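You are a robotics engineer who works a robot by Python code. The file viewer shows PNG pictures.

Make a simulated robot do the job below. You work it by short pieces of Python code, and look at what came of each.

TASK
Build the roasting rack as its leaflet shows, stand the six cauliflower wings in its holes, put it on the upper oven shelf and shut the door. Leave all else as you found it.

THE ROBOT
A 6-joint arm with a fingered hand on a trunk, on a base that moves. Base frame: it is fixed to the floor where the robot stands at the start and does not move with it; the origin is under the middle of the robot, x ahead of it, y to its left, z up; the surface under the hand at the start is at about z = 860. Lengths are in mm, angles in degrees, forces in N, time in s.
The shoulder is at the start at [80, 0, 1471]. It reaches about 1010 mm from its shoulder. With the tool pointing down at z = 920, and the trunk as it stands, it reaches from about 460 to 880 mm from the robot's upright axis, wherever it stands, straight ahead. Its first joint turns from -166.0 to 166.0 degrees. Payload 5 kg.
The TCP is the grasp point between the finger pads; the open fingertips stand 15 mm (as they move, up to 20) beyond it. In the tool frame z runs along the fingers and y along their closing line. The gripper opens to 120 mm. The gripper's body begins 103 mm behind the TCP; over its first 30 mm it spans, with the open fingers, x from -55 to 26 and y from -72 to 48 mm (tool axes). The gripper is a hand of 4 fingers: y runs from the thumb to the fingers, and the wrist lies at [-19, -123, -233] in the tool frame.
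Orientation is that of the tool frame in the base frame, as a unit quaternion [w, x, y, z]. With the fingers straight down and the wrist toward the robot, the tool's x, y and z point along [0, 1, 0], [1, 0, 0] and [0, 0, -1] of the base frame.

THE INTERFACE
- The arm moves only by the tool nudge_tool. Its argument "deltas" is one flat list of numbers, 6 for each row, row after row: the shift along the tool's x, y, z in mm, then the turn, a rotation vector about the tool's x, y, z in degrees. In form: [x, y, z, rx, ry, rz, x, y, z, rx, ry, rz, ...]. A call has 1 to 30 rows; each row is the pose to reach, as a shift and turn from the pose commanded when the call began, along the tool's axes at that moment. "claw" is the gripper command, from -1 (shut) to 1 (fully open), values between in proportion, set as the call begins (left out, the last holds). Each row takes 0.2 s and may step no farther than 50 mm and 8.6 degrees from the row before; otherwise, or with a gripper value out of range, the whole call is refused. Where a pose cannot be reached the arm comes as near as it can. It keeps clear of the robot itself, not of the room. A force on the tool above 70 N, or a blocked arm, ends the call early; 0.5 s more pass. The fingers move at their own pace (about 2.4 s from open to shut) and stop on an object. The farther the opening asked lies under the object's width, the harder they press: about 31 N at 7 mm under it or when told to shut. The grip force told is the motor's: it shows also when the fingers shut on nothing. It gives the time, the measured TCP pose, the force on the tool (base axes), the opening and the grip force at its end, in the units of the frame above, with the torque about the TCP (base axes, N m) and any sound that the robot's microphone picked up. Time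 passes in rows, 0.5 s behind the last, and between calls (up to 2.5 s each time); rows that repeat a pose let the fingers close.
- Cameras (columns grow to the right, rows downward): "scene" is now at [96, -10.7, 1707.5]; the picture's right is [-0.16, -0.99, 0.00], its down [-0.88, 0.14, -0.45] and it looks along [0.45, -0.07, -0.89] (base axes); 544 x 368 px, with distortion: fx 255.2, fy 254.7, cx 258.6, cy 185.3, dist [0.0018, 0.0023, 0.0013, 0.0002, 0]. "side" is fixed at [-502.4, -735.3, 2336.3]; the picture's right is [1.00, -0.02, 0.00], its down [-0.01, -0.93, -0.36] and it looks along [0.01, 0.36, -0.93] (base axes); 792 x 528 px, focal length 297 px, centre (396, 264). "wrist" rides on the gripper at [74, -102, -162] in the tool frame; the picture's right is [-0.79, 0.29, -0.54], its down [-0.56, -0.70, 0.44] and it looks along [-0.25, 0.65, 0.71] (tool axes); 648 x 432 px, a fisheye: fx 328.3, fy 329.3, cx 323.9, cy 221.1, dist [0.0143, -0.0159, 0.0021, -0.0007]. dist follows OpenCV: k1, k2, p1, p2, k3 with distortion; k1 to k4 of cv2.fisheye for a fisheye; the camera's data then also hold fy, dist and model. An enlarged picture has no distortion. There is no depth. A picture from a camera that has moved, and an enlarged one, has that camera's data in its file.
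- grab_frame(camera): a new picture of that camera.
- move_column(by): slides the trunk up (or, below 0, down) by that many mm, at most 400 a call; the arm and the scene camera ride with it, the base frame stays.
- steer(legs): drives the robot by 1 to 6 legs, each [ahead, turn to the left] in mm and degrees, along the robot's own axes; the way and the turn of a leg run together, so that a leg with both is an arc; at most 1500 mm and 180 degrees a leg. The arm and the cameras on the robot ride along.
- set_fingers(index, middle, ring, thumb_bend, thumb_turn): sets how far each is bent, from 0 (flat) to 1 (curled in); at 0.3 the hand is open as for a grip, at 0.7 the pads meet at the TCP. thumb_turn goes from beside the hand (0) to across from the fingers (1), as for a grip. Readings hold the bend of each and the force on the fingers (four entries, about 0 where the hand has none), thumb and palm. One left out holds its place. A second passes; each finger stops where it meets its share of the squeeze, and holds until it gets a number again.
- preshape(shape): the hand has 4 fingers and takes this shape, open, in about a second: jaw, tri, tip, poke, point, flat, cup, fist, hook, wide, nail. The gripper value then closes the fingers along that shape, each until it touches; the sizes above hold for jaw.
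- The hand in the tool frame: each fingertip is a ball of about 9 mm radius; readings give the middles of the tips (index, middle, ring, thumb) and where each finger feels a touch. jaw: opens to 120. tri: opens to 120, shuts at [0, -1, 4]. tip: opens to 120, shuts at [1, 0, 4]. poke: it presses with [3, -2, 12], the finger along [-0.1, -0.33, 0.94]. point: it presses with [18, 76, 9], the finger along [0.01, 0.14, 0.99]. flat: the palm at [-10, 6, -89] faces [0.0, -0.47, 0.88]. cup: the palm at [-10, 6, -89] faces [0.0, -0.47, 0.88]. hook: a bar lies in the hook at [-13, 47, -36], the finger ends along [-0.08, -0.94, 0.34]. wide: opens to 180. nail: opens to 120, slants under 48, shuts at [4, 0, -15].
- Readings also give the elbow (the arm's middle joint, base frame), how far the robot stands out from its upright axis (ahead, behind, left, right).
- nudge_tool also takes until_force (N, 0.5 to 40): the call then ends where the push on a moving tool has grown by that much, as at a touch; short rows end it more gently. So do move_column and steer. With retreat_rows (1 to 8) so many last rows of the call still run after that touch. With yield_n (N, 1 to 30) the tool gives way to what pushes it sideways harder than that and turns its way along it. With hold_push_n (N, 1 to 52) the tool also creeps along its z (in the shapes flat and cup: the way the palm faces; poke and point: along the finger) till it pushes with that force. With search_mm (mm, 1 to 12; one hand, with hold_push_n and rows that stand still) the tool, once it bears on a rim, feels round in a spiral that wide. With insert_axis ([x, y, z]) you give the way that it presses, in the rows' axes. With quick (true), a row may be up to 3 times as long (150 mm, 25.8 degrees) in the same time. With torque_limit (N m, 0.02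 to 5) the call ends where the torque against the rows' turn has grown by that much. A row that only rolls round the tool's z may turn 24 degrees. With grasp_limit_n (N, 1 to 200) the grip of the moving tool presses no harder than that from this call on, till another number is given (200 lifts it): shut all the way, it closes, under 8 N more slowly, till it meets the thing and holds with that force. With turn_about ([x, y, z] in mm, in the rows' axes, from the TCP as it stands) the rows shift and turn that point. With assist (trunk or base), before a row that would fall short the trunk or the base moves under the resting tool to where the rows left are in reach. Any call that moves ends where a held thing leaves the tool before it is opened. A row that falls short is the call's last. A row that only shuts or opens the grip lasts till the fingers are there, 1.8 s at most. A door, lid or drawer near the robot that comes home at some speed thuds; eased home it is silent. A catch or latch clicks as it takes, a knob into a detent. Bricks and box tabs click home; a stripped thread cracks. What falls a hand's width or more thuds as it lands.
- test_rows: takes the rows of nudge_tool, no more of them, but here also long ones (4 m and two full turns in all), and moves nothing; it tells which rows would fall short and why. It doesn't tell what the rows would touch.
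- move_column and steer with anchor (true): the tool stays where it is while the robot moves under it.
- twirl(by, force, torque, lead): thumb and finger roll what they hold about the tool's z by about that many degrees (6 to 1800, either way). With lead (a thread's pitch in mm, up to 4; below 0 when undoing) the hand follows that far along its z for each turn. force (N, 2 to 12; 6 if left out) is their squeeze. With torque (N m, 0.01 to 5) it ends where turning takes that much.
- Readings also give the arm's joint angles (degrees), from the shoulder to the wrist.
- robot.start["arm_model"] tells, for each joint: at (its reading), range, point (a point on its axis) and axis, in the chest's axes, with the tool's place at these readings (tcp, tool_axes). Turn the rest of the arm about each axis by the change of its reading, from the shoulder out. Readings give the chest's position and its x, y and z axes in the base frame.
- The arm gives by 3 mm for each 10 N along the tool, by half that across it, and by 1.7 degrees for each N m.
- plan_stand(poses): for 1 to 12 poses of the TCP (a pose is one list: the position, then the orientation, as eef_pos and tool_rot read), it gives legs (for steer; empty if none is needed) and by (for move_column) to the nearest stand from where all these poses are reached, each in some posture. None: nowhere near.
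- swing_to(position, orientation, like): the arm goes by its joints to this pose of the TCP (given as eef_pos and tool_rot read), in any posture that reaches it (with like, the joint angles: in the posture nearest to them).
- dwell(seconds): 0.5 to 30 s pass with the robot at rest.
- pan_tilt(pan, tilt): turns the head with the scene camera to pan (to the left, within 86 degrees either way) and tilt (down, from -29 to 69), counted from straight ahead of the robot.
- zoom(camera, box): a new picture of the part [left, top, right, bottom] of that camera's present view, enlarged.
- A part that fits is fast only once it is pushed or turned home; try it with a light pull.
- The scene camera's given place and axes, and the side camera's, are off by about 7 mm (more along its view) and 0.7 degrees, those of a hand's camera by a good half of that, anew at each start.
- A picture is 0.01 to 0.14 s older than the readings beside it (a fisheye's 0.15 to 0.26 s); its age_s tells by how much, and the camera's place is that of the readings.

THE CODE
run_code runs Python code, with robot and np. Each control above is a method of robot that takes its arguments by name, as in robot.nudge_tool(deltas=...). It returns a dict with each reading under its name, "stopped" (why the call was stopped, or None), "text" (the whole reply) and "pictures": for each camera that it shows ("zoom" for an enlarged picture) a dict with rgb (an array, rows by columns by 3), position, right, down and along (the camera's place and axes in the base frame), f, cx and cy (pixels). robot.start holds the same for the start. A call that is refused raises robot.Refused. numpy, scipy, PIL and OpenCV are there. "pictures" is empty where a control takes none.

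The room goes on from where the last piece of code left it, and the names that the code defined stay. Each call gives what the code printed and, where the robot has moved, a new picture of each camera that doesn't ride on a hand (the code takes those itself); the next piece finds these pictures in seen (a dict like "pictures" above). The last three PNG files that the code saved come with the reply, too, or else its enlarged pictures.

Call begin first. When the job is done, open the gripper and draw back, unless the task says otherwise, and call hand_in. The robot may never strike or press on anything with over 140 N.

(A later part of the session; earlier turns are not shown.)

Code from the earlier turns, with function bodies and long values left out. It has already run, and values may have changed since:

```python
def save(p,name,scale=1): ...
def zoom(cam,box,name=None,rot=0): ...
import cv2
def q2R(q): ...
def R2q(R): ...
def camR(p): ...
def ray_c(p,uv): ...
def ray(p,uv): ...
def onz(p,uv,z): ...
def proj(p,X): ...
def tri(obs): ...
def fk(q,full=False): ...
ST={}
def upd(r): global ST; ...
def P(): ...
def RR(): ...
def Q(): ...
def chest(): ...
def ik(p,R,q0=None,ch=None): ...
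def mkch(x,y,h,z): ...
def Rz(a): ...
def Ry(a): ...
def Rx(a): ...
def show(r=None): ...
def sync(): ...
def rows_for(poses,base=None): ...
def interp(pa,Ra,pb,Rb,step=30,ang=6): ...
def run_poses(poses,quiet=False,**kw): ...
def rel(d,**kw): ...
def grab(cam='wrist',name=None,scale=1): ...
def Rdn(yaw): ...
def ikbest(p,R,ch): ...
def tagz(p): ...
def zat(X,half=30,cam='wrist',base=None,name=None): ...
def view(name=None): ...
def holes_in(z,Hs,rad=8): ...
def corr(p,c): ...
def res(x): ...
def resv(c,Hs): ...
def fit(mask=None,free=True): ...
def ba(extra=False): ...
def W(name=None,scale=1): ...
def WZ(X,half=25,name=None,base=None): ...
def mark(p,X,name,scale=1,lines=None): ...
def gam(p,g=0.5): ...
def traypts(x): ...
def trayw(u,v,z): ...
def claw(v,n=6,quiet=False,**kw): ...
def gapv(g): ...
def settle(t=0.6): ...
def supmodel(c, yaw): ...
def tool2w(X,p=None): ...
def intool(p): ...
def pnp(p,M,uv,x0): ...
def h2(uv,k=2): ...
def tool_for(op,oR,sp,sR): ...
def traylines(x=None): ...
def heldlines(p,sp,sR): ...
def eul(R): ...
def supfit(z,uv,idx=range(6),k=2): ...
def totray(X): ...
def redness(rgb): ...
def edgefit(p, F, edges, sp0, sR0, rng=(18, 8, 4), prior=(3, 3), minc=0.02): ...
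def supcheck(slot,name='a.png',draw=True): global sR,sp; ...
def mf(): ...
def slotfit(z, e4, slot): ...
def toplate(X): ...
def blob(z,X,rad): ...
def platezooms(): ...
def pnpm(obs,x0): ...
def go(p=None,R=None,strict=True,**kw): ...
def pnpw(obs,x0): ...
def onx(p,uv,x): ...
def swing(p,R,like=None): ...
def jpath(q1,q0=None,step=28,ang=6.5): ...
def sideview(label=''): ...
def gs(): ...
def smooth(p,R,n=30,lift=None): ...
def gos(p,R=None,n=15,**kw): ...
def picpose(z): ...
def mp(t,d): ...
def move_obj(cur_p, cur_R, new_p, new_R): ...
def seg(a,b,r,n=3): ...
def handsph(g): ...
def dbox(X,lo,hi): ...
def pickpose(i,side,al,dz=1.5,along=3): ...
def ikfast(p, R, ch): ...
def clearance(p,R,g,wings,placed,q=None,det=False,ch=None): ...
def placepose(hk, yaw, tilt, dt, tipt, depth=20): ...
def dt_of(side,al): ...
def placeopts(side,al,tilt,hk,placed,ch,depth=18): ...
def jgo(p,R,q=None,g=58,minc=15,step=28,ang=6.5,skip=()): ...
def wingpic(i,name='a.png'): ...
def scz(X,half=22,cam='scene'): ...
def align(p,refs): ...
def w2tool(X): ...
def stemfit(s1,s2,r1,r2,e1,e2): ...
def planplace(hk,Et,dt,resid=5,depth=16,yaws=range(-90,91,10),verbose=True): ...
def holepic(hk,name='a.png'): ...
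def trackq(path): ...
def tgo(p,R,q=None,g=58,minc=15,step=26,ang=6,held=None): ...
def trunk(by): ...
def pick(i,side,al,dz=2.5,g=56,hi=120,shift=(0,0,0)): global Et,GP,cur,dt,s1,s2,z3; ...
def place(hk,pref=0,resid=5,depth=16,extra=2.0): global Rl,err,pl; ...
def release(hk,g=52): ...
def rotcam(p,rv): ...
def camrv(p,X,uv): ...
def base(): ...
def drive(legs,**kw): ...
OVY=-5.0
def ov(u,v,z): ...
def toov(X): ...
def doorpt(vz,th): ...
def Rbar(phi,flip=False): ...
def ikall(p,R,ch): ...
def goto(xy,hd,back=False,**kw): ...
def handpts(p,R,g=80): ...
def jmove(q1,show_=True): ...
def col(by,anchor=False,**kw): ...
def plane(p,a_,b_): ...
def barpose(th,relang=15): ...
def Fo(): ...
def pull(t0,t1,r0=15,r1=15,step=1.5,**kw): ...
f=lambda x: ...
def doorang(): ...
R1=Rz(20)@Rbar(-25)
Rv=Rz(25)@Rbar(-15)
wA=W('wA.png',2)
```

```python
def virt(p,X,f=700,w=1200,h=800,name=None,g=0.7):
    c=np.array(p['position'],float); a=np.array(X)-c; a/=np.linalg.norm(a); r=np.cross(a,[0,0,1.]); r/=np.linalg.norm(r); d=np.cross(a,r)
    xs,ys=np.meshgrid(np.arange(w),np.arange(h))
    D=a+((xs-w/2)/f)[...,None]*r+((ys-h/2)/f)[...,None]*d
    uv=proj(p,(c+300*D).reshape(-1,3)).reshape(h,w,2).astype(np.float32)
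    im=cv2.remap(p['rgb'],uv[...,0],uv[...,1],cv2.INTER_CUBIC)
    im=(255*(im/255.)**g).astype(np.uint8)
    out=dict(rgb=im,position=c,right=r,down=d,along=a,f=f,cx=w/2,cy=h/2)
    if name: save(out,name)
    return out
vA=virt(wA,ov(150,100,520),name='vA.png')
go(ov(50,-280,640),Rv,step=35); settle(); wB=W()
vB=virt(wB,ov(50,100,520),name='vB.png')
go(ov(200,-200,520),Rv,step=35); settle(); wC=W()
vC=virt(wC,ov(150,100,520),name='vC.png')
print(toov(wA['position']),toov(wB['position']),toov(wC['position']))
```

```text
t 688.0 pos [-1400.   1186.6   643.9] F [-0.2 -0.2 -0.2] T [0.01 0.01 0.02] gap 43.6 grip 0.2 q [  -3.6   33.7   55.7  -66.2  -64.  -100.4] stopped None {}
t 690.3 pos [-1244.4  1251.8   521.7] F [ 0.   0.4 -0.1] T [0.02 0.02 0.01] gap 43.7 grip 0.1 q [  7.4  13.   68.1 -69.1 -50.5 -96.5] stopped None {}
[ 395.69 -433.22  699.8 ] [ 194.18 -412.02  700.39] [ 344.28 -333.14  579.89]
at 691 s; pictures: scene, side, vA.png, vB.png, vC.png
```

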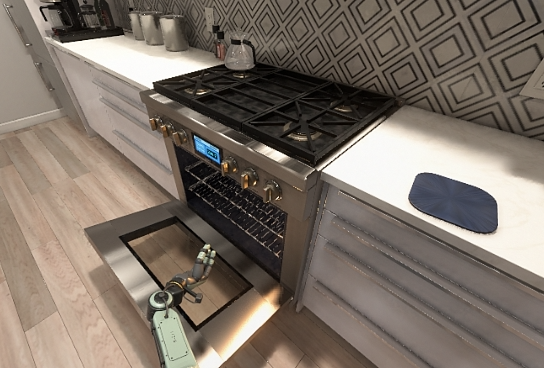

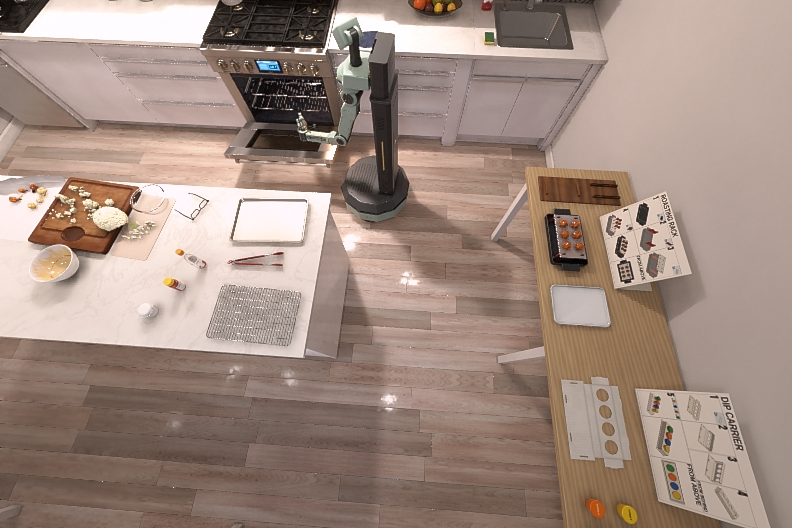

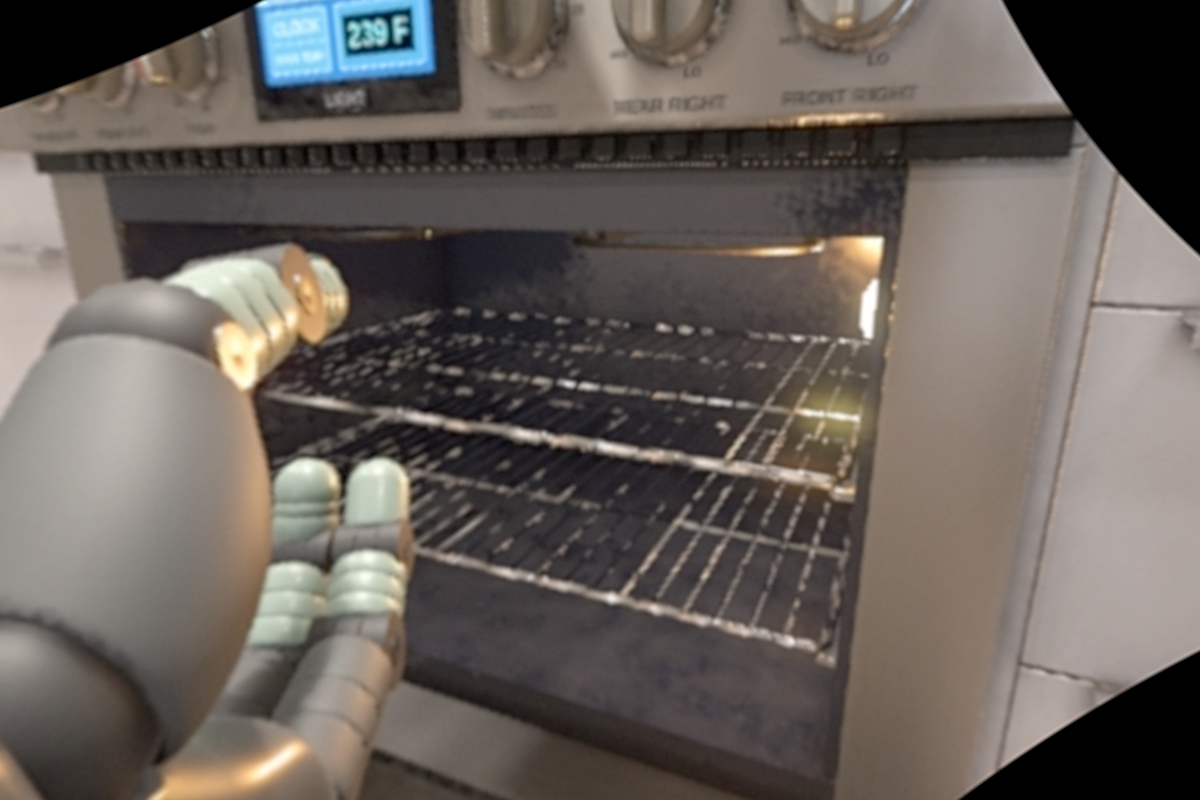

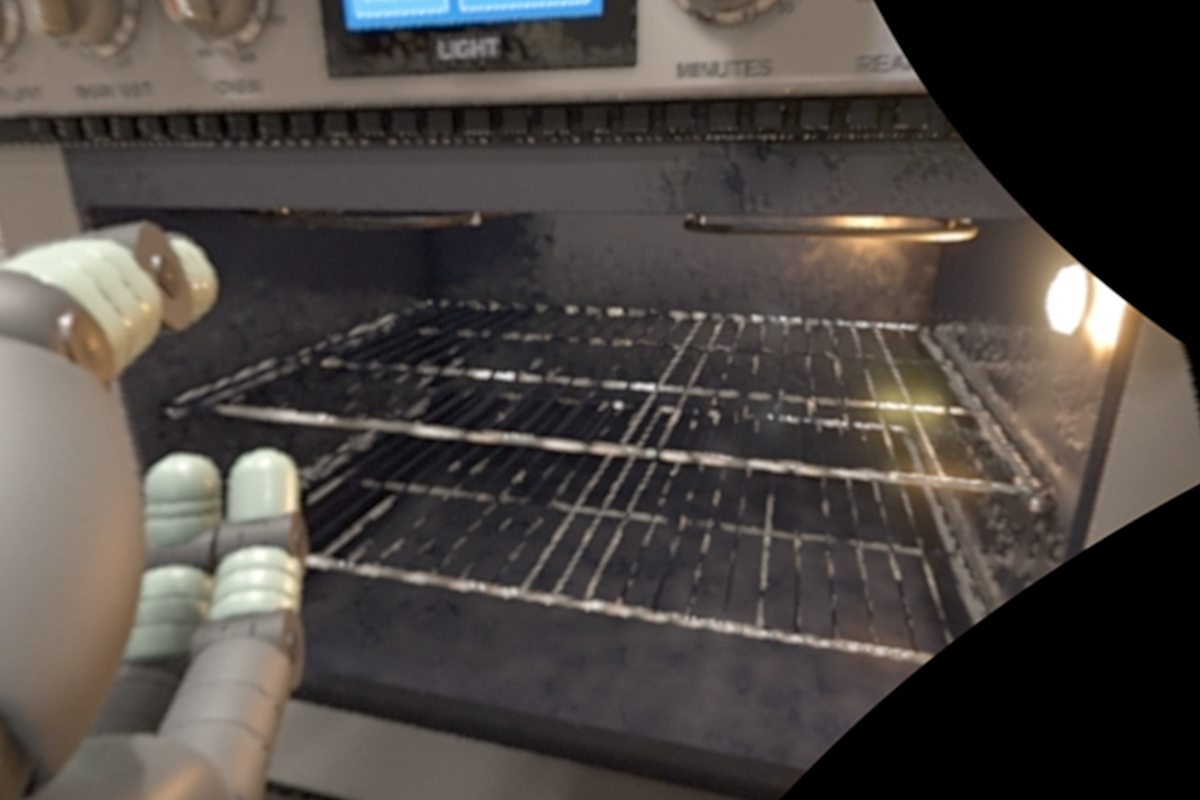

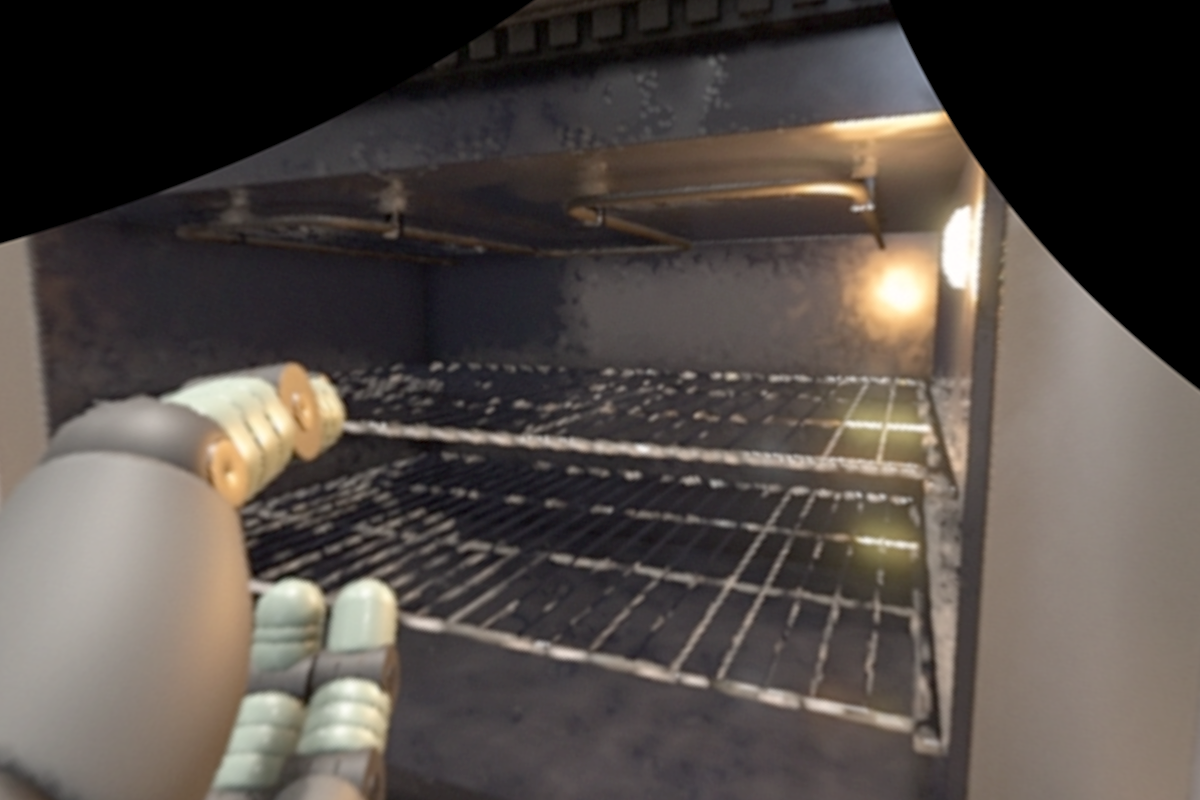

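```python
def uline(obs):
    A=[];b=[]
    for p,uv in obs:
        d=ray(p,uv)[0]@Rz(OVY); o=toov(p['position']); n=np.array([-d[2],d[1]]); n/=np.linalg.norm(n); A.append(n); b.append(n@o[1:])
    A=np.array(A);b=np.array(b); x=np.linalg.lstsq(A,b,rcond=None)[0]; return x,A@x-b
print('upper front',uline([(vA,(560,441)),(vA,(760,471)),(vB,(640,452)),(vB,(900,478)),(vC,(640,450)),(vC,(880,468))]))
print('lower front',uline([(vA,(615,598)),(vA,(800,645)),(vB,(600,607)),(vB,(850,648)),(vC,(680,678)),(vC,(880,719))]))
print('ceil front',uline([(vA,(600,231)),(vA,(880,237)),(vB,(600,211)),(vC,(600,146)),(vC,(900,117))]))
print('upper back',uline([(vA,(670,328)),(vB,(700,316)),(vC,(780,378))]))
print('upper cross1',uline([(vA,(830,415)),(vB,(900,406)),(vC,(890,426))]))
print('element',uline([(vA,(780,250)),(vB,(850,236)),(vC,(800,189))]))
X,e=tri([(vA,(843,493)),(vB,(1040,500))]); print('rail end',toov(X),e)
X,e=tri([(vA,(437,312)),(vB,(425,303)),(vC,(432,366))]); print('back left',toov(X),e)
X,e=tri([(vB,(925,328)),(vC,(922,383))]); print('back right',toov(X),e)
X,e=tri([(vB,(1025,490)),(vC,(925,470)),(vA,(832,483))]); print('front right',toov(X),e)
zz=WZ([ov(330,100,500),ov(100,100,560)],15); vz=virt(zz,ov(230,100,530),f=1700,name='z.png')
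```

```text
upper front (array([ 52.35, 498.41]), array([ 2.71,  0.55, -0.82, -2.31,  0.6 , -0.74]))
lower front (array([ 51.61, 360.4 ]), array([ 0.87,  0.46, -0.1 , -1.03,  0.73, -0.92]))
ceil front (array([ 32.47, 670.01]), array([ 1.15, -0.02, -1.14, -0.56,  0.57]))
upper back (array([541.74, 498.77]), array([ 1.17, -1.14, -0.03]))
upper cross1 (array([221.05, 495.97]), array([ 1.07, -1.02, -0.05]))
element (array([110.62, 652.94]), array([-0.57,  0.55,  0.02]))
rail end [360.77  66.49 487.64] [2.1, 2.1]
back left [-358.97  554.62  492.66] [12.53, 2.1, 14.18]
back right [354.84 539.57 500.34] [1.13, 1.13]
front right [351.97  66.12 495.08] [1.54, 2.21, 3.0]
at 691 s; pictures: z.png
```

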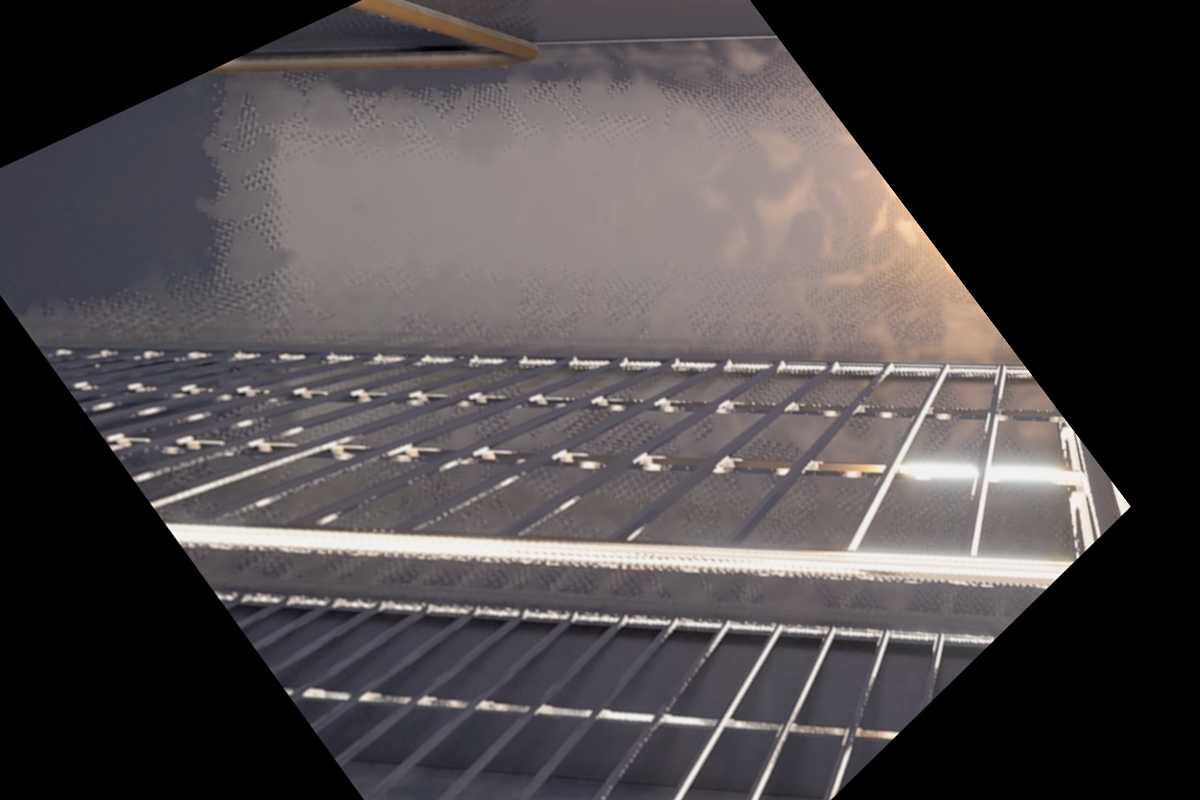

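```python
SHELF=dict(z=501.,vf=52.,vb=542.,ceil=670.,elem=648.)
go(ov(280,-330,640),Rv,step=35)
FT={};TT={}
for b in (0,0.1,0.2,0.3,0.4,0.5,0.6,0.7,0.85):
    r=upd(robot.set_fingers(index=b,middle=b,ring=b,thumb_bend=0.0,thumb_turn=1.0)); 
    if b==0: r=settle(1.5)
    FT[b]=np.array(r['fingertips']); print(b,r['bend'],FT[b].tolist())
r=upd(robot.set_fingers(index=0,middle=0,ring=0)); settle(2)
for b in (0.15,0.3,0.45,0.6,0.7,0.8,0.9,1.0):
    r=upd(robot.set_fingers(thumb_bend=b,thumb_turn=1.0)); TT[b]=np.array(r['fingertips'])[3]; print(b,r['bend'],TT[b].tolist())
z=scz(P(),45); save(z,'z.png',2); W('w.png',1.5)
```

```text
t 692.5 pos [-1175.2  1113.5   640.2] F [-0.3  0.8  0. ] T [-0.01  0.    0.  ] gap 43.7 grip 0.1 q [  -9.6   -1.7  106.1  -62.4  -75.7 -112.4] stopped None {}
0 [0.16, 0.17, 0.15, 0.09, 0.96] [[13.0, 94.2, -9.3], [-12.9, 95.3, -0.7], [-39.9, 95.8, -11.7], [4.0, -90.3, -6.7]]
0.1 [0.1, 0.12, 0.1, 0.06, 0.98] [[12.5, 102.5, -15.7], [-14.1, 105.9, -7.1], [-40.0, 103.0, -14.6], [2.5, -93.8, -9.3]]
0.2 [0.17, 0.2, 0.2, 0.0, 0.99] [[9.9, 91.0, -8.2], [-13.4, 89.9, 0.8], [-37.5, 87.3, -6.0], [2.5, -93.8, -9.3]]
0.3 [0.28, 0.28, 0.3, 0.12, 0.96] [[8.9, 72.1, 2.0], [-14.3, 72.0, 4.3], [-35.7, 68.6, 0.5], [3.0, -88.8, -4.9]]
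0.4 [0.28, 0.4, 0.39, 0.07, 0.95] [[7.3, 73.0, 2.0], [-14.2, 54.9, 4.9], [-36.1, 55.7, -0.2], [3.2, -91.5, -6.6]]
0.5 [0.33, 0.5, 0.5, 0.06, 0.95] [[8.3, 62.5, 6.5], [-15.2, 38.2, 4.8], [-35.3, 40.4, 0.2], [3.2, -91.5, -6.6]]
0.6 [0.41, 0.6, 0.6, 0.06, 0.95] [[9.6, 47.4, 10.1], [-14.7, 24.4, 4.6], [-36.0, 24.3, 0.2], [3.2, -91.5, -6.6]]
0.7 [0.58, 0.7, 0.7, 0.06, 0.95] [[9.7, 20.7, 7.5], [-13.9, 9.5, 5.5], [-36.1, 9.7, 0.1], [3.2, -91.5, -6.6]]
0.85 [0.74, 0.78, 0.77, 0.06, 0.95] [[8.2, -1.7, -1.2], [-13.5, -11.1, -10.8], [-33.1, -13.0, -13.3], [3.2, -91.5, -6.6]]
0.15 [0.15, 0.13, 0.14, 0.2, 0.97] [1.4, -83.8, -3.0]
0.3 [0.08, 0.0, 0.0, 0.3, 0.99] [-0.3, -69.7, 2.6]
0.45 [0.0, 0.0, 0.0, 0.3, 0.99] [-3.5, -70.7, 2.5]
0.6 [0.0, 0.0, 0.0, 0.32, 1.0] [-4.6, -54.5, 6.7]
0.7 [0.0, 0.0, 0.0, 0.32, 1.0] [-2.7, -31.0, 8.3]
0.8 [0.0, 0.0, 0.0, 0.26, 1.0] [-1.2, -18.2, 6.8]
0.9 [0.0, 0.0, 0.0, 0.32, 1.0] [0.6, -5.9, 5.3]
1.0 [0.0, 0.0, 0.0, 0.78, 0.84] [6.6, 14.1, -3.8]
at 718 s; pictures: scene, side, z.png, w.png
```

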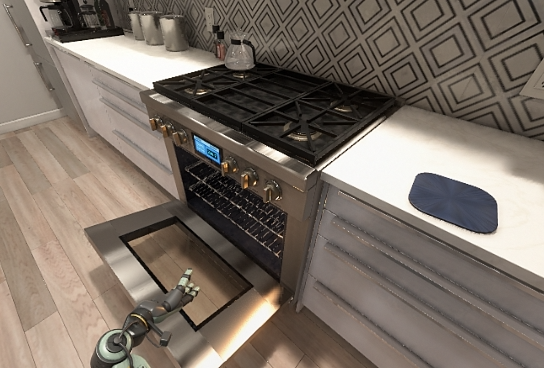

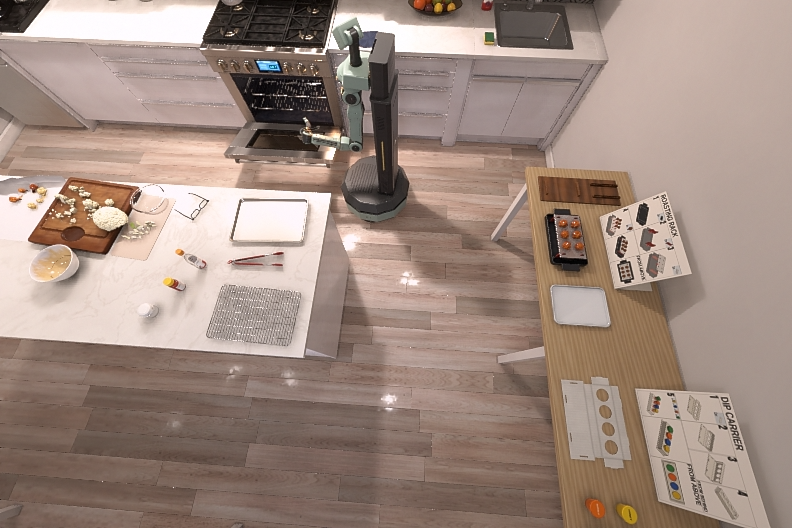

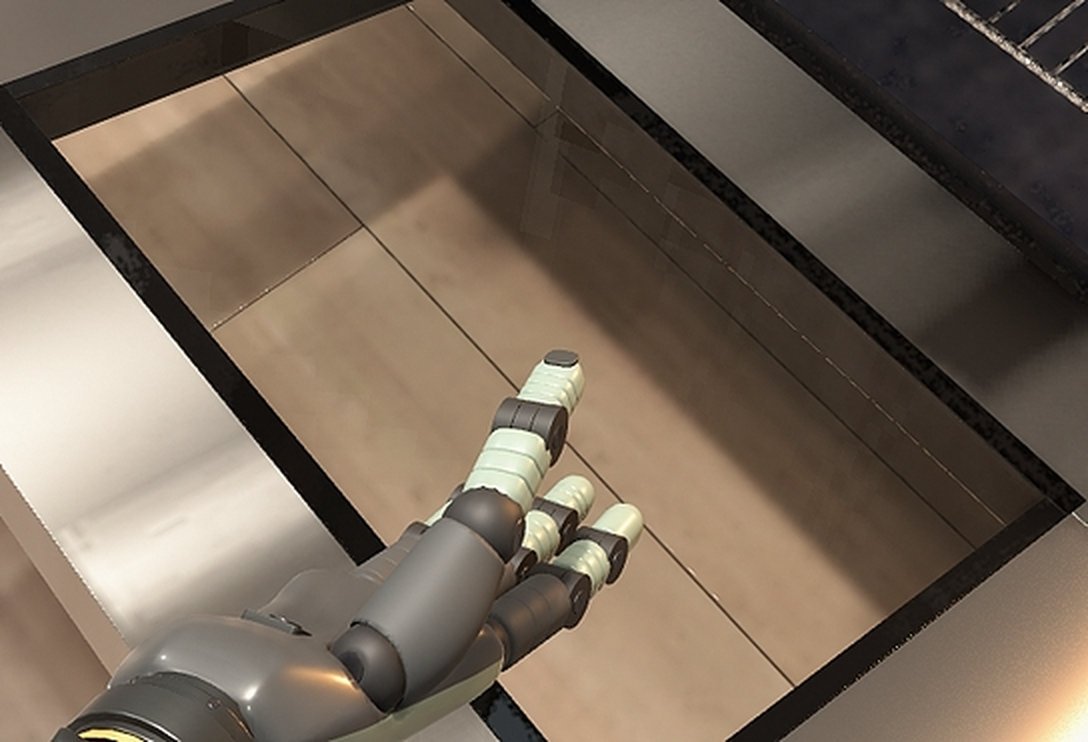

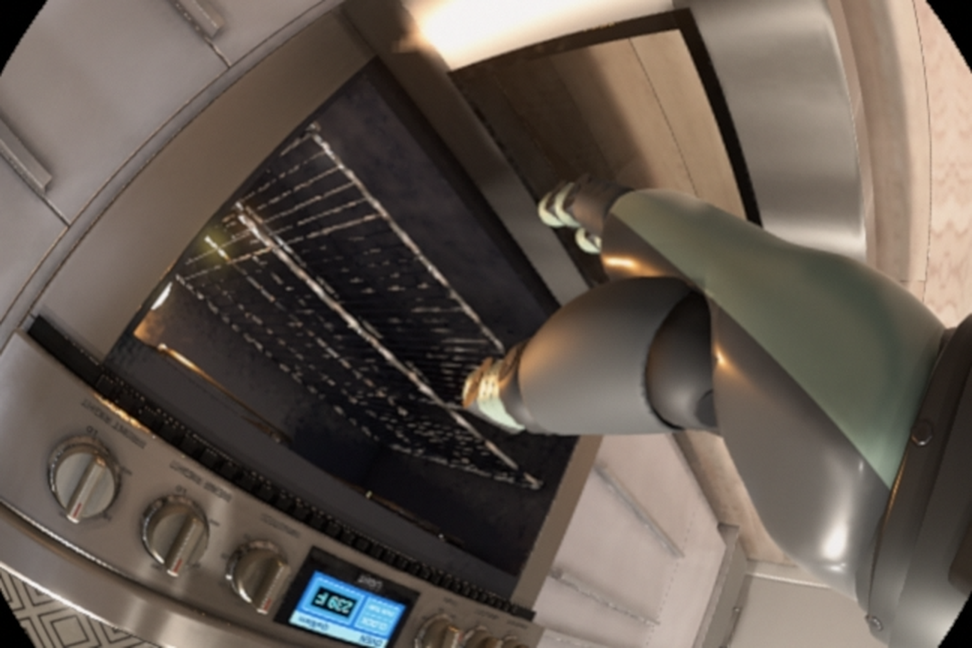

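```python
r=settle(2.0); print(r['bend'],np.array(r['fingertips']).tolist())
for b in (0.85,0.7):
    upd(robot.set_fingers(thumb_bend=b,thumb_turn=1.0)); r=settle(2.0); print(b,r['bend'],np.array(r['fingertips'])[3].tolist())
upd(robot.set_fingers(index=.1,middle=.1,ring=.1)); r=settle(1.5); print(r['bend'],np.array(r['fingertips']).tolist())
upd(robot.set_fingers(index=.2,middle=.2,ring=.2)); r=settle(1.5); print(r['bend'],np.array(r['fingertips']).tolist())
print(r['text'])
```

```text
[0.0, 0.0, 0.0, 1.0, 0.73] [[14.8, 115.3, -29.1], [-13.8, 127.4, -23.5], [-42.0, 117.0, -28.8], [16.1, 27.2, -17.3]]
0.85 [0.0, 0.0, 0.0, 0.9, 0.6] [34.5, 4.5, -5.3]
0.7 [0.0, 0.0, 0.0, 0.32, 0.99] [7.1, -32.4, 8.0]
[0.08, 0.1, 0.1, 0.22, 1.0] [[12.0, 101.4, -15.7], [-14.1, 109.6, -7.8], [-40.1, 102.8, -15.1], [-3.7, -32.2, 8.5]]
[0.2, 0.2, 0.2, 0.32, 1.0] [[10.2, 86.1, -3.9], [-13.6, 90.0, 0.7], [-37.7, 87.3, -6.7], [-4.0, -31.7, 8.2]]
t: 732.4
eef_pos: [-1175.1, 1113.6, 640.3]
tool_rot: [0.783, -0.598, -0.104, 0.136]
ft_force: [1.0, 0.1, -0.5]
mean force: [0.11, 0.27, -0.15]
wrist_torque: [0.0, 0.02, 0.0]
finger_gap: 103.8
grip_force: 0.0
shape: fingers
bend: [0.2, 0.2, 0.2, 0.32, 1.0]
finger forces: [0.0, 0.0, 0.0, 0.1, 0.1, 0.0]
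fingertips: [[10.2, 86.1, -3.9], [-13.6, 90.0, 0.7], [-37.7, 87.3, -6.7], [-4.0, -31.7, 8.2]]
joint angles: [-9.7, -1.6, 0.0, 105.9, -62.7, -75.7, -112.0]
elbow: [-768.8, 855.3, 652.4]
trunk travel left (down, up): [-338.0, 502.0]
robot x, y, heading: [-661.5, 839.8, 168.1]
stands out: [613.0, 296.0, 338.0, 338.0]
chest position: [-661.5, 836.1, 1058.8]
chest axes: [[-0.979, 0.204, 0.0], [-0.204, -0.979, 0.0], [0.0, 0.0, 1.0]]
head pan, tilt: [-39.9, 40.1]
at 732 s; pictures: scene, side
```

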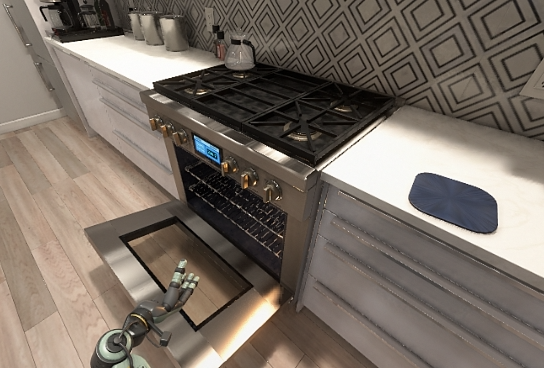

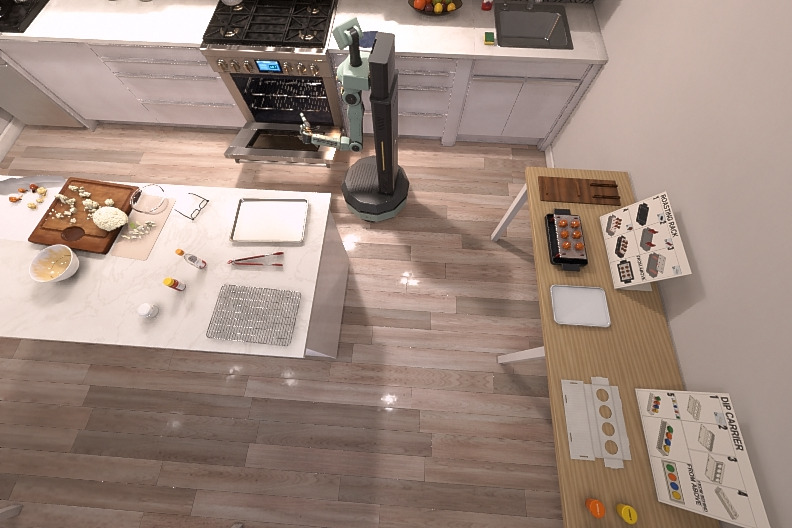

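```python
upd(robot.preshape(shape='jaw')); settle(1.0); claw(gapv(40),n=8,grasp_limit_n=200)
sc=grab('scene'); cpos=np.array(sc['position']); pt=ov(280,-400,800)
x=cpos-pt; x/=np.linalg.norm(x)
for pitch in (0,20,-20,40):
    z0=np.cross(x,[0,0,-1.]); z0/=np.linalg.norm(z0)
    if (z0@Rz(OVY))[1]<0: z0=-z0
    Rp=np.array([x,np.cross(z0,x),z0]).T@Rx(pitch)
    print(pitch,ik(pt,Rp),Rp[:,2]@Rz(OVY))
print(cpos,Q())
```

```text
t 737.6 pos [-1175.1  1113.6   640.3] F [ 1.  -0.6  0.4] T [ 0.    0.   -0.03] gap 40.6 grip 0.1 q [  -9.7   -1.6  105.9  -62.7  -75.7 -112. ] stopped None {}
   tips [[8.0, 29.2, 4.9], [-14.0, 29.0, 5.1], [-34.4, 29.3, 0.0], [0.8, -30.0, 2.6]] ff [0.1, 0.0, 0.1, 0.1, 0.1, 0.1] bend [0.57, 0.57, 0.57, 0.56, 1.0]
0 (array([  -9.75,   24.85,   89.8 ,  -85.44, -115.  , -158.38]), 144.93038777995486) [0.2  0.98 0.  ]
20 (array([ -14.96,   22.21,   90.54,  -92.7 , -115.  , -160.89]), 59.03535366877303) [-0.06  0.97  0.22]
-20 (array([  -4.52,   30.31,   80.39,  -72.08, -115.  , -145.49]), 229.17379405973458) [ 0.45  0.87 -0.22]
40 (array([ -19.07,   16.85,   91.18,  -99.02, -110.03, -159.5 ]), 3.2921527922101344e-13) [-0.32  0.85  0.42]
[-747.8  914.8 1327.5] [  -9.7   -1.6  105.9  -62.7  -75.7 -112. ]
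at 738 s; pictures: scene, side
```

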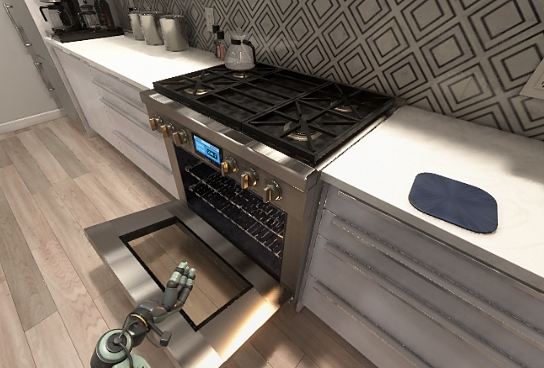

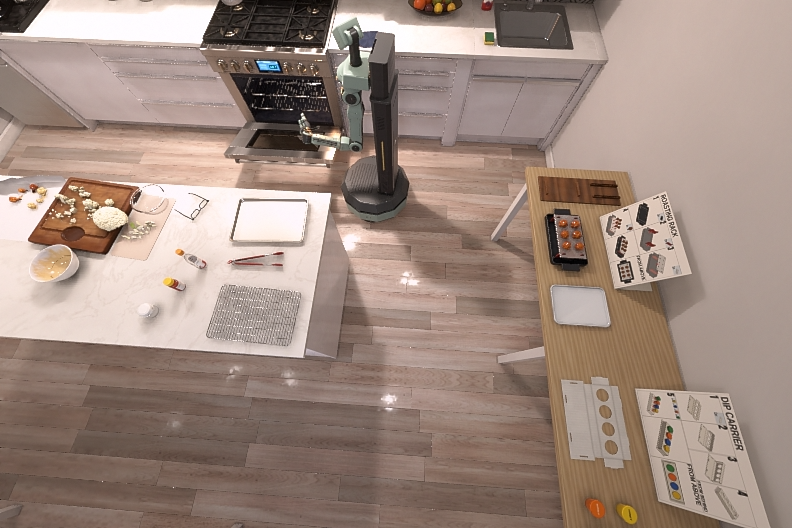

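```python
Rp=np.array([x,np.cross(z0,x),z0]).T@Rx(52)
print(ik(pt,Rp))
go(pt,Rp,step=30); settle()
def profile(name,xpl=4):
    z=scz(P()+RR()@np.array([0,0,-50.]),28)
    k=4; ys,zs=np.meshgrid(np.arange(-100*k,100*k)/k,np.arange(-150*k,40*k)/k,indexing='ij')
    X=P()+np.stack([np.full_like(ys,xpl),ys,zs],-1).reshape(-1,3)@RR().T
    uv=proj(z,X).reshape(ys.shape+(2,)).astype(np.float32)
    im=cv2.remap(z['rgb'],uv[...,0],uv[...,1],cv2.INTER_CUBIC)
    for a in range(-100,100,20): cv2.line(im,(0,(a+100)*k),(im.shape[1],(a+100)*k),(0,255,255),1); cv2.putText(im,str(a),(2,(a+100)*k-2),0,.45,(255,255,0),1)
    for a in range(-140,40,20): cv2.line(im,((a+150)*k,0),((a+150)*k,im.shape[0]),(0,255,255),1); cv2.putText(im,str(a),((a+150)*k+2,14),0,.45,(255,255,0),1)
    for t in ST['fingertips']: cv2.circle(im,(int((t[2]+150)*k),int((t[1]+100)*k)),9*k,(255,0,0),1)
    save(im,name); return z
profile('p40.png')
claw(gapv(60),n=6); settle(); profile('p60.png')
claw(gapv(25),n=6); settle(); profile('p25.png')
```

```text
(array([ -19.14,    9.96,   94.99, -102.79,  -99.51, -157.53]), 1.7112663123138604e-13)
t 740.4 pos [-1182.   1046.8   800.2] F [-0.7  0.5 -0.8] T [-0.03 -0.02 -0.01] gap 40.6 grip 0.1 q [ -19.2   10.1   94.7 -103.   -99.4 -157.3] stopped None {}
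t 742.9 pos [-1181.9  1046.6   800.3] F [ 0.6 -0.3  0.7] T [0.01 0.02 0.02] gap 58.2 grip 0.1 q [ -19.2   10.1   94.8 -103.   -99.5 -157.4] stopped None {}
   tips [[7.5, 39.0, 5.1], [-14.0, 39.6, 5.4], [-35.5, 39.7, 0.6], [-0.2, -39.7, 3.0]] ff [0.1, 0.0, 0.0, 0.0, 0.0, 0.0] bend [0.5, 0.5, 0.5, 0.53, 1.0]
t 745.9 pos [-1181.9  1046.6   800.3] F [-0.8  0.1 -0.7] T [0.   0.01 0.01] gap 25.3 grip 0.0 q [ -19.2   10.1   94.8 -103.   -99.5 -157.4] stopped None {}
   tips [[7.7, 22.3, 4.9], [-13.5, 21.9, 3.2], [-34.5, 22.3, -0.4], [-0.3, -21.7, 3.8]] ff [0.0, 0.0, 0.0, 0.1, 0.0, 0.1] bend [0.61, 0.62, 0.62, 0.61, 1.0]
at 747 s; pictures: scene, side, p40.png, p60.png, p25.png
```

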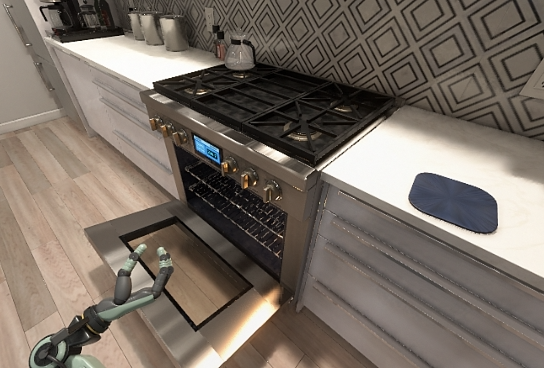

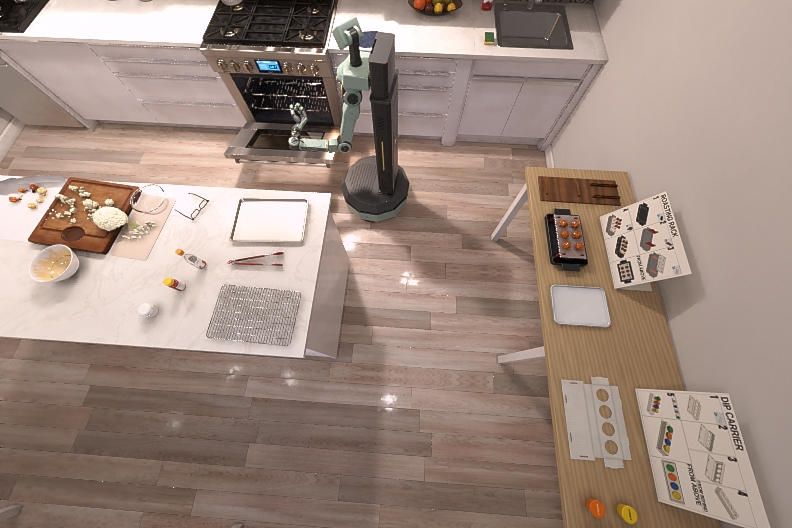

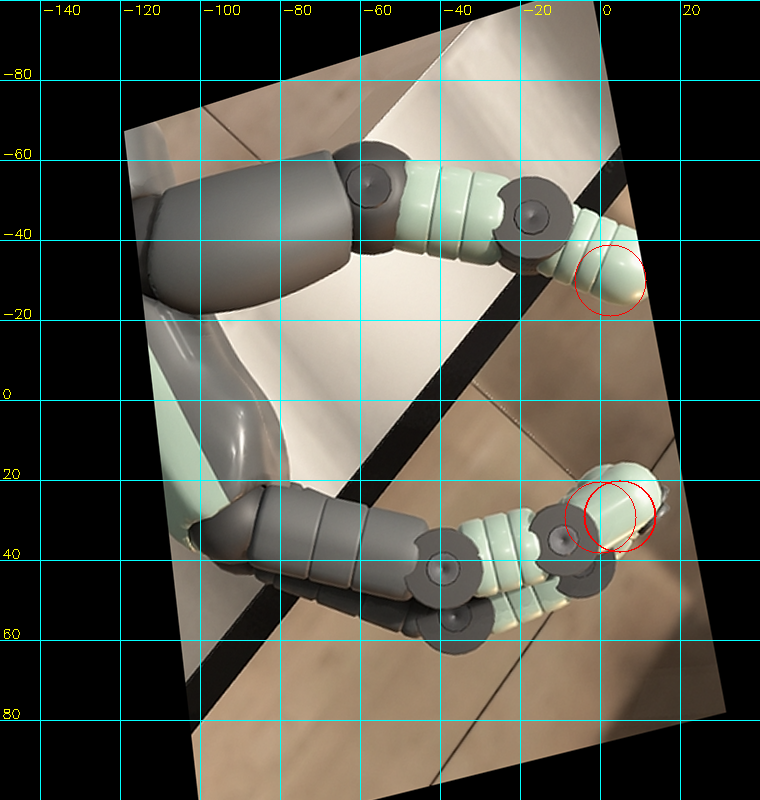

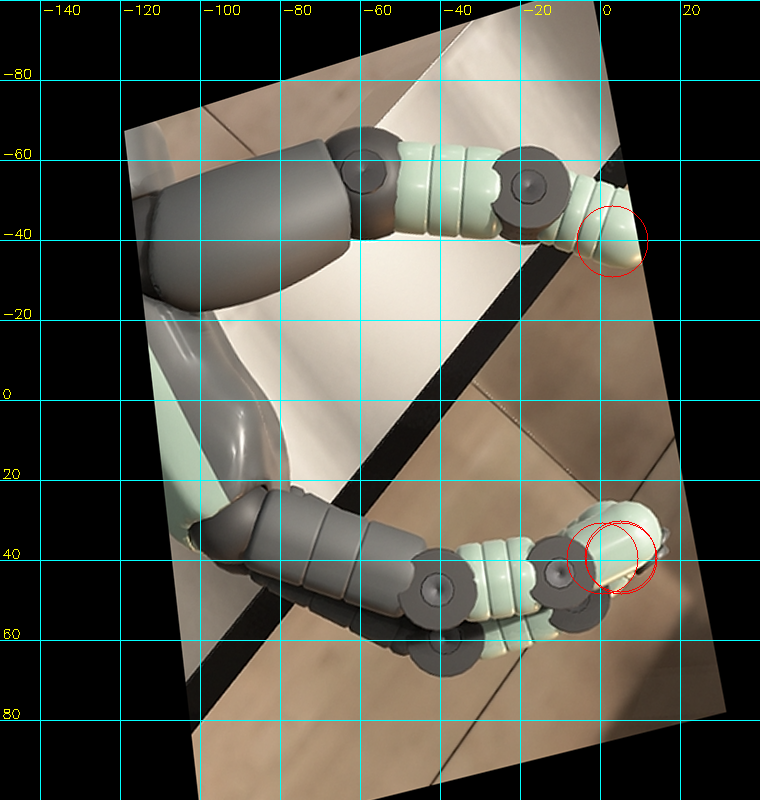

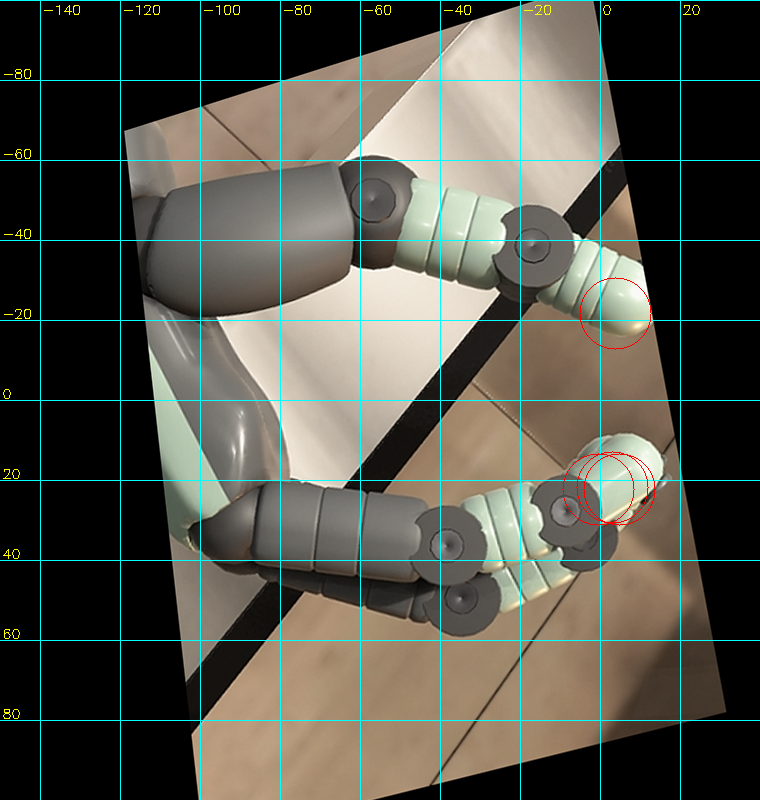

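```python
am=robot.start['arm_model']; print(am)
cp=np.array(ST['chest position'])
def doorclr(S,rad,th=72.8):
    o=toov(S); a=doorpt([33,203],th); b=doorpt([33,711],th); d=(b-a)/np.linalg.norm(b-a); n=np.array([d[1],-d[0]])
    if n[1]<0: n=-n
    s=np.clip((o[:,1:]-a)@d,0,np.linalg.norm(b-a)); q=a+s[:,None]*d
    return (np.hypot(np.linalg.norm(o[:,1:]-q,axis=1),np.maximum(0,np.abs(o[:,0])-462))-rad).min()
for cz in (950,1000,1060):
    ch=(np.array([cp[0],cp[1],cz]),chest()[1])
    for u,v,z in ((140,10,520),(140,-200,550),(200,-330,560),(140,130,530)):
        p=ov(u,v,z); R=Rbar(-45); q,e=ik(p,R,np.array([0,10,80,-70,-60,-100.]),ch)
        S,rad=handpts(p,R,50)
        print(cz,(u,v,z),np.round(q),round(e,1),'door clr',round(doorclr(S,rad)))
```

```text
{'at': [3.22, 17.24, 0.0, 125.72, 2.01, -105.99, -2.03], 'range': [[-164.0, 164.0], [-66.0, 124.0], [0.0, 0.0], [2.0, 147.0], [-164.0, 164.0], [-115.0, 115.0], [-172.0, 172.0]], 'point': [[79.9, 0.0, 105.1], [79.9, 0.0, 0.1], [116.0, -2.0, -116.6], [237.3, -8.8, -377.3], [333.5, -14.2, -313.8], [472.5, -22.1, -129.3], [514.7, -22.1, -185.2]], 'axis': [[0.0001, 0.0, -1.0], [-0.0561, -0.9984, 0.0], [0.0, 0.0, 0.0], [-0.0561, -0.9984, 0.0], [0.6014, -0.0338, 0.7982], [-0.0281, -0.9994, -0.0211], [0.6019, 0.0, -0.7986]], 'slides': [False, False, False, False, False, False, False], 'tcp': [595.5, -2.6, -362.3], 'tool_axes': [[-0.0001, 1.0, -0.0001], [1.0, 0.0001, 0.0001], [0.0001, -0.0001, -1.0]]}
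950 (140, 10, 520) [  21.   48.   12. -110.  -61.  -56.] 79.8 door clr 71
950 (140, -200, 550) [   3.   47.   12. -101.  -83.  -58.] 25.8 door clr 38
950 (200, -330, 560) [-10.  31.  42. -97. -95. -73.] 0.0 door clr 79
950 (140, 130, 530) [  30.   52.   12. -113.  -49.  -57.] 116.5 door clr 116
1000 (140, 10, 520) [  21.   46.   12. -111.  -59.  -54.] 103.1 door clr 71
1000 (140, -200, 550) [   2.   44.   12. -101.  -81.  -56.] 49.3 door clr 38
1000 (200, -330, 560) [-10.  42.  12. -95. -96. -54.] 6.4 door clr 79
1000 (140, 130, 530) [  30.   49.   12. -114.  -47.  -55.] 138.7 door clr 116
1060 (140, 10, 520) [  21.   43.   12. -111.  -56.  -51.] 132.8 door clr 71
1060 (140, -200, 550) [   2.   41.   12. -101.  -78.  -53.] 79.4 door clr 38
1060 (200, -330, 560) [-10.  38.  12. -93. -93. -51.] 38.5 door clr 79
1060 (140, 130, 530) [  30.   47.   12. -115.  -45.  -52.] 167.2 door clr 116
at 747 s; pictures: none, as the robot has not moved
```

```python
def chov(u,v,hd,z):
    X=ov(u,v,0); return mkch(X[0],X[1],hd,z)
for (bu,bv) in ((812,-559),(812,-450),(812,-380),(812,-320)):
  for hd in (168,):
    for cz in (780,860,940):
        ch=chov(bu,bv,hd,cz); out=[]
        for u,v,z in ((165,10,520),(165,-200,560),(250,-330,560),(165,150,530)):
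            p=ov(u,v,z); R=Rbar(-45); q,e=ik(p,R,np.array([0,10,80,-70,-60,-100.]),ch)
            out.append(str(np.round(q).astype(int).tolist())+(' E%d'%e if e>1 else ''))
        print((bu,bv),cz,*out)
```

```text
(812, -559) 780 [21, 50, 28, -105, -65, -73] [2, 33, 67, -96, -79, -99] [-11, 19, 90, -99, -91, -109] [31, 61, 12, -111, -52, -65] E44
(812, -559) 860 [21, 52, 12, -110, -66, -59] E24 [2, 34, 52, -99, -81, -85] [-11, 18, 78, -98, -93, -97] [31, 56, 12, -113, -51, -60] E71
(812, -559) 940 [21, 48, 12, -111, -63, -55] E59 [2, 46, 13, -102, -86, -59] [-11, 20, 62, -97, -95, -82] [32, 52, 12, -115, -48, -56] E103
(812, -450) 780 [12, 38, 52, -99, -72, -87] [-8, 32, 70, -98, -90, -101] [-23, 22, 86, -103, -102, -110] [23, 59, 12, -109, -65, -64] E1
(812, -450) 860 [12, 46, 23, -105, -76, -65] [-8, 32, 55, -98, -91, -88] [-23, 21, 74, -100, -105, -97] [23, 54, 12, -111, -63, -60] E30
(812, -450) 940 [12, 46, 12, -107, -75, -55] E33 [-8, 40, 27, -97, -94, -67] [-23, 23, 57, -95, -107, -82] [24, 49, 12, -112, -60, -55] E63
(812, -380) 780 [5, 34, 59, -98, -77, -91] [-15, 33, 68, -99, -96, -102] [-30, 25, 81, -105, -109, -110] [18, 44, 43, -100, -66, -82]
(812, -380) 860 [5, 38, 38, -101, -80, -74] [-15, 33, 53, -98, -98, -88] [-30, 24, 68, -100, -112, -96] [18, 52, 12, -109, -71, -60] E9
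(812, -380) 940 [5, 45, 12, -103, -81, -56] E22 [-15, 43, 20, -94, -101, -64] [-30, 28, 49, -93, -114, -79] [18, 48, 12, -109, -68, -55] E43
(812, -320) 780 [0, 32, 62, -98, -83, -93] [-21, 34, 65, -100, -102, -101] [-35, 29, 74, -106, -115, -109] E1 [13, 38, 53, -98, -70, -88]
(812, -320) 860 [0, 35, 43, -99, -85, -77] [-21, 36, 49, -97, -104, -86] [-35, 27, 64, -100, -115, -96] E16 [13, 45, 27, -104, -74, -68]
(812, -320) 940 [0, 44, 12, -100, -87, -56] E16 [-21, 47, 12, -90, -105, -60] E5 [-35, 30, 46, -92, -115, -78] E25 [13, 47, 12, -107, -74, -56] E30
at 747 s; pictures: none, as the robot has not moved
```

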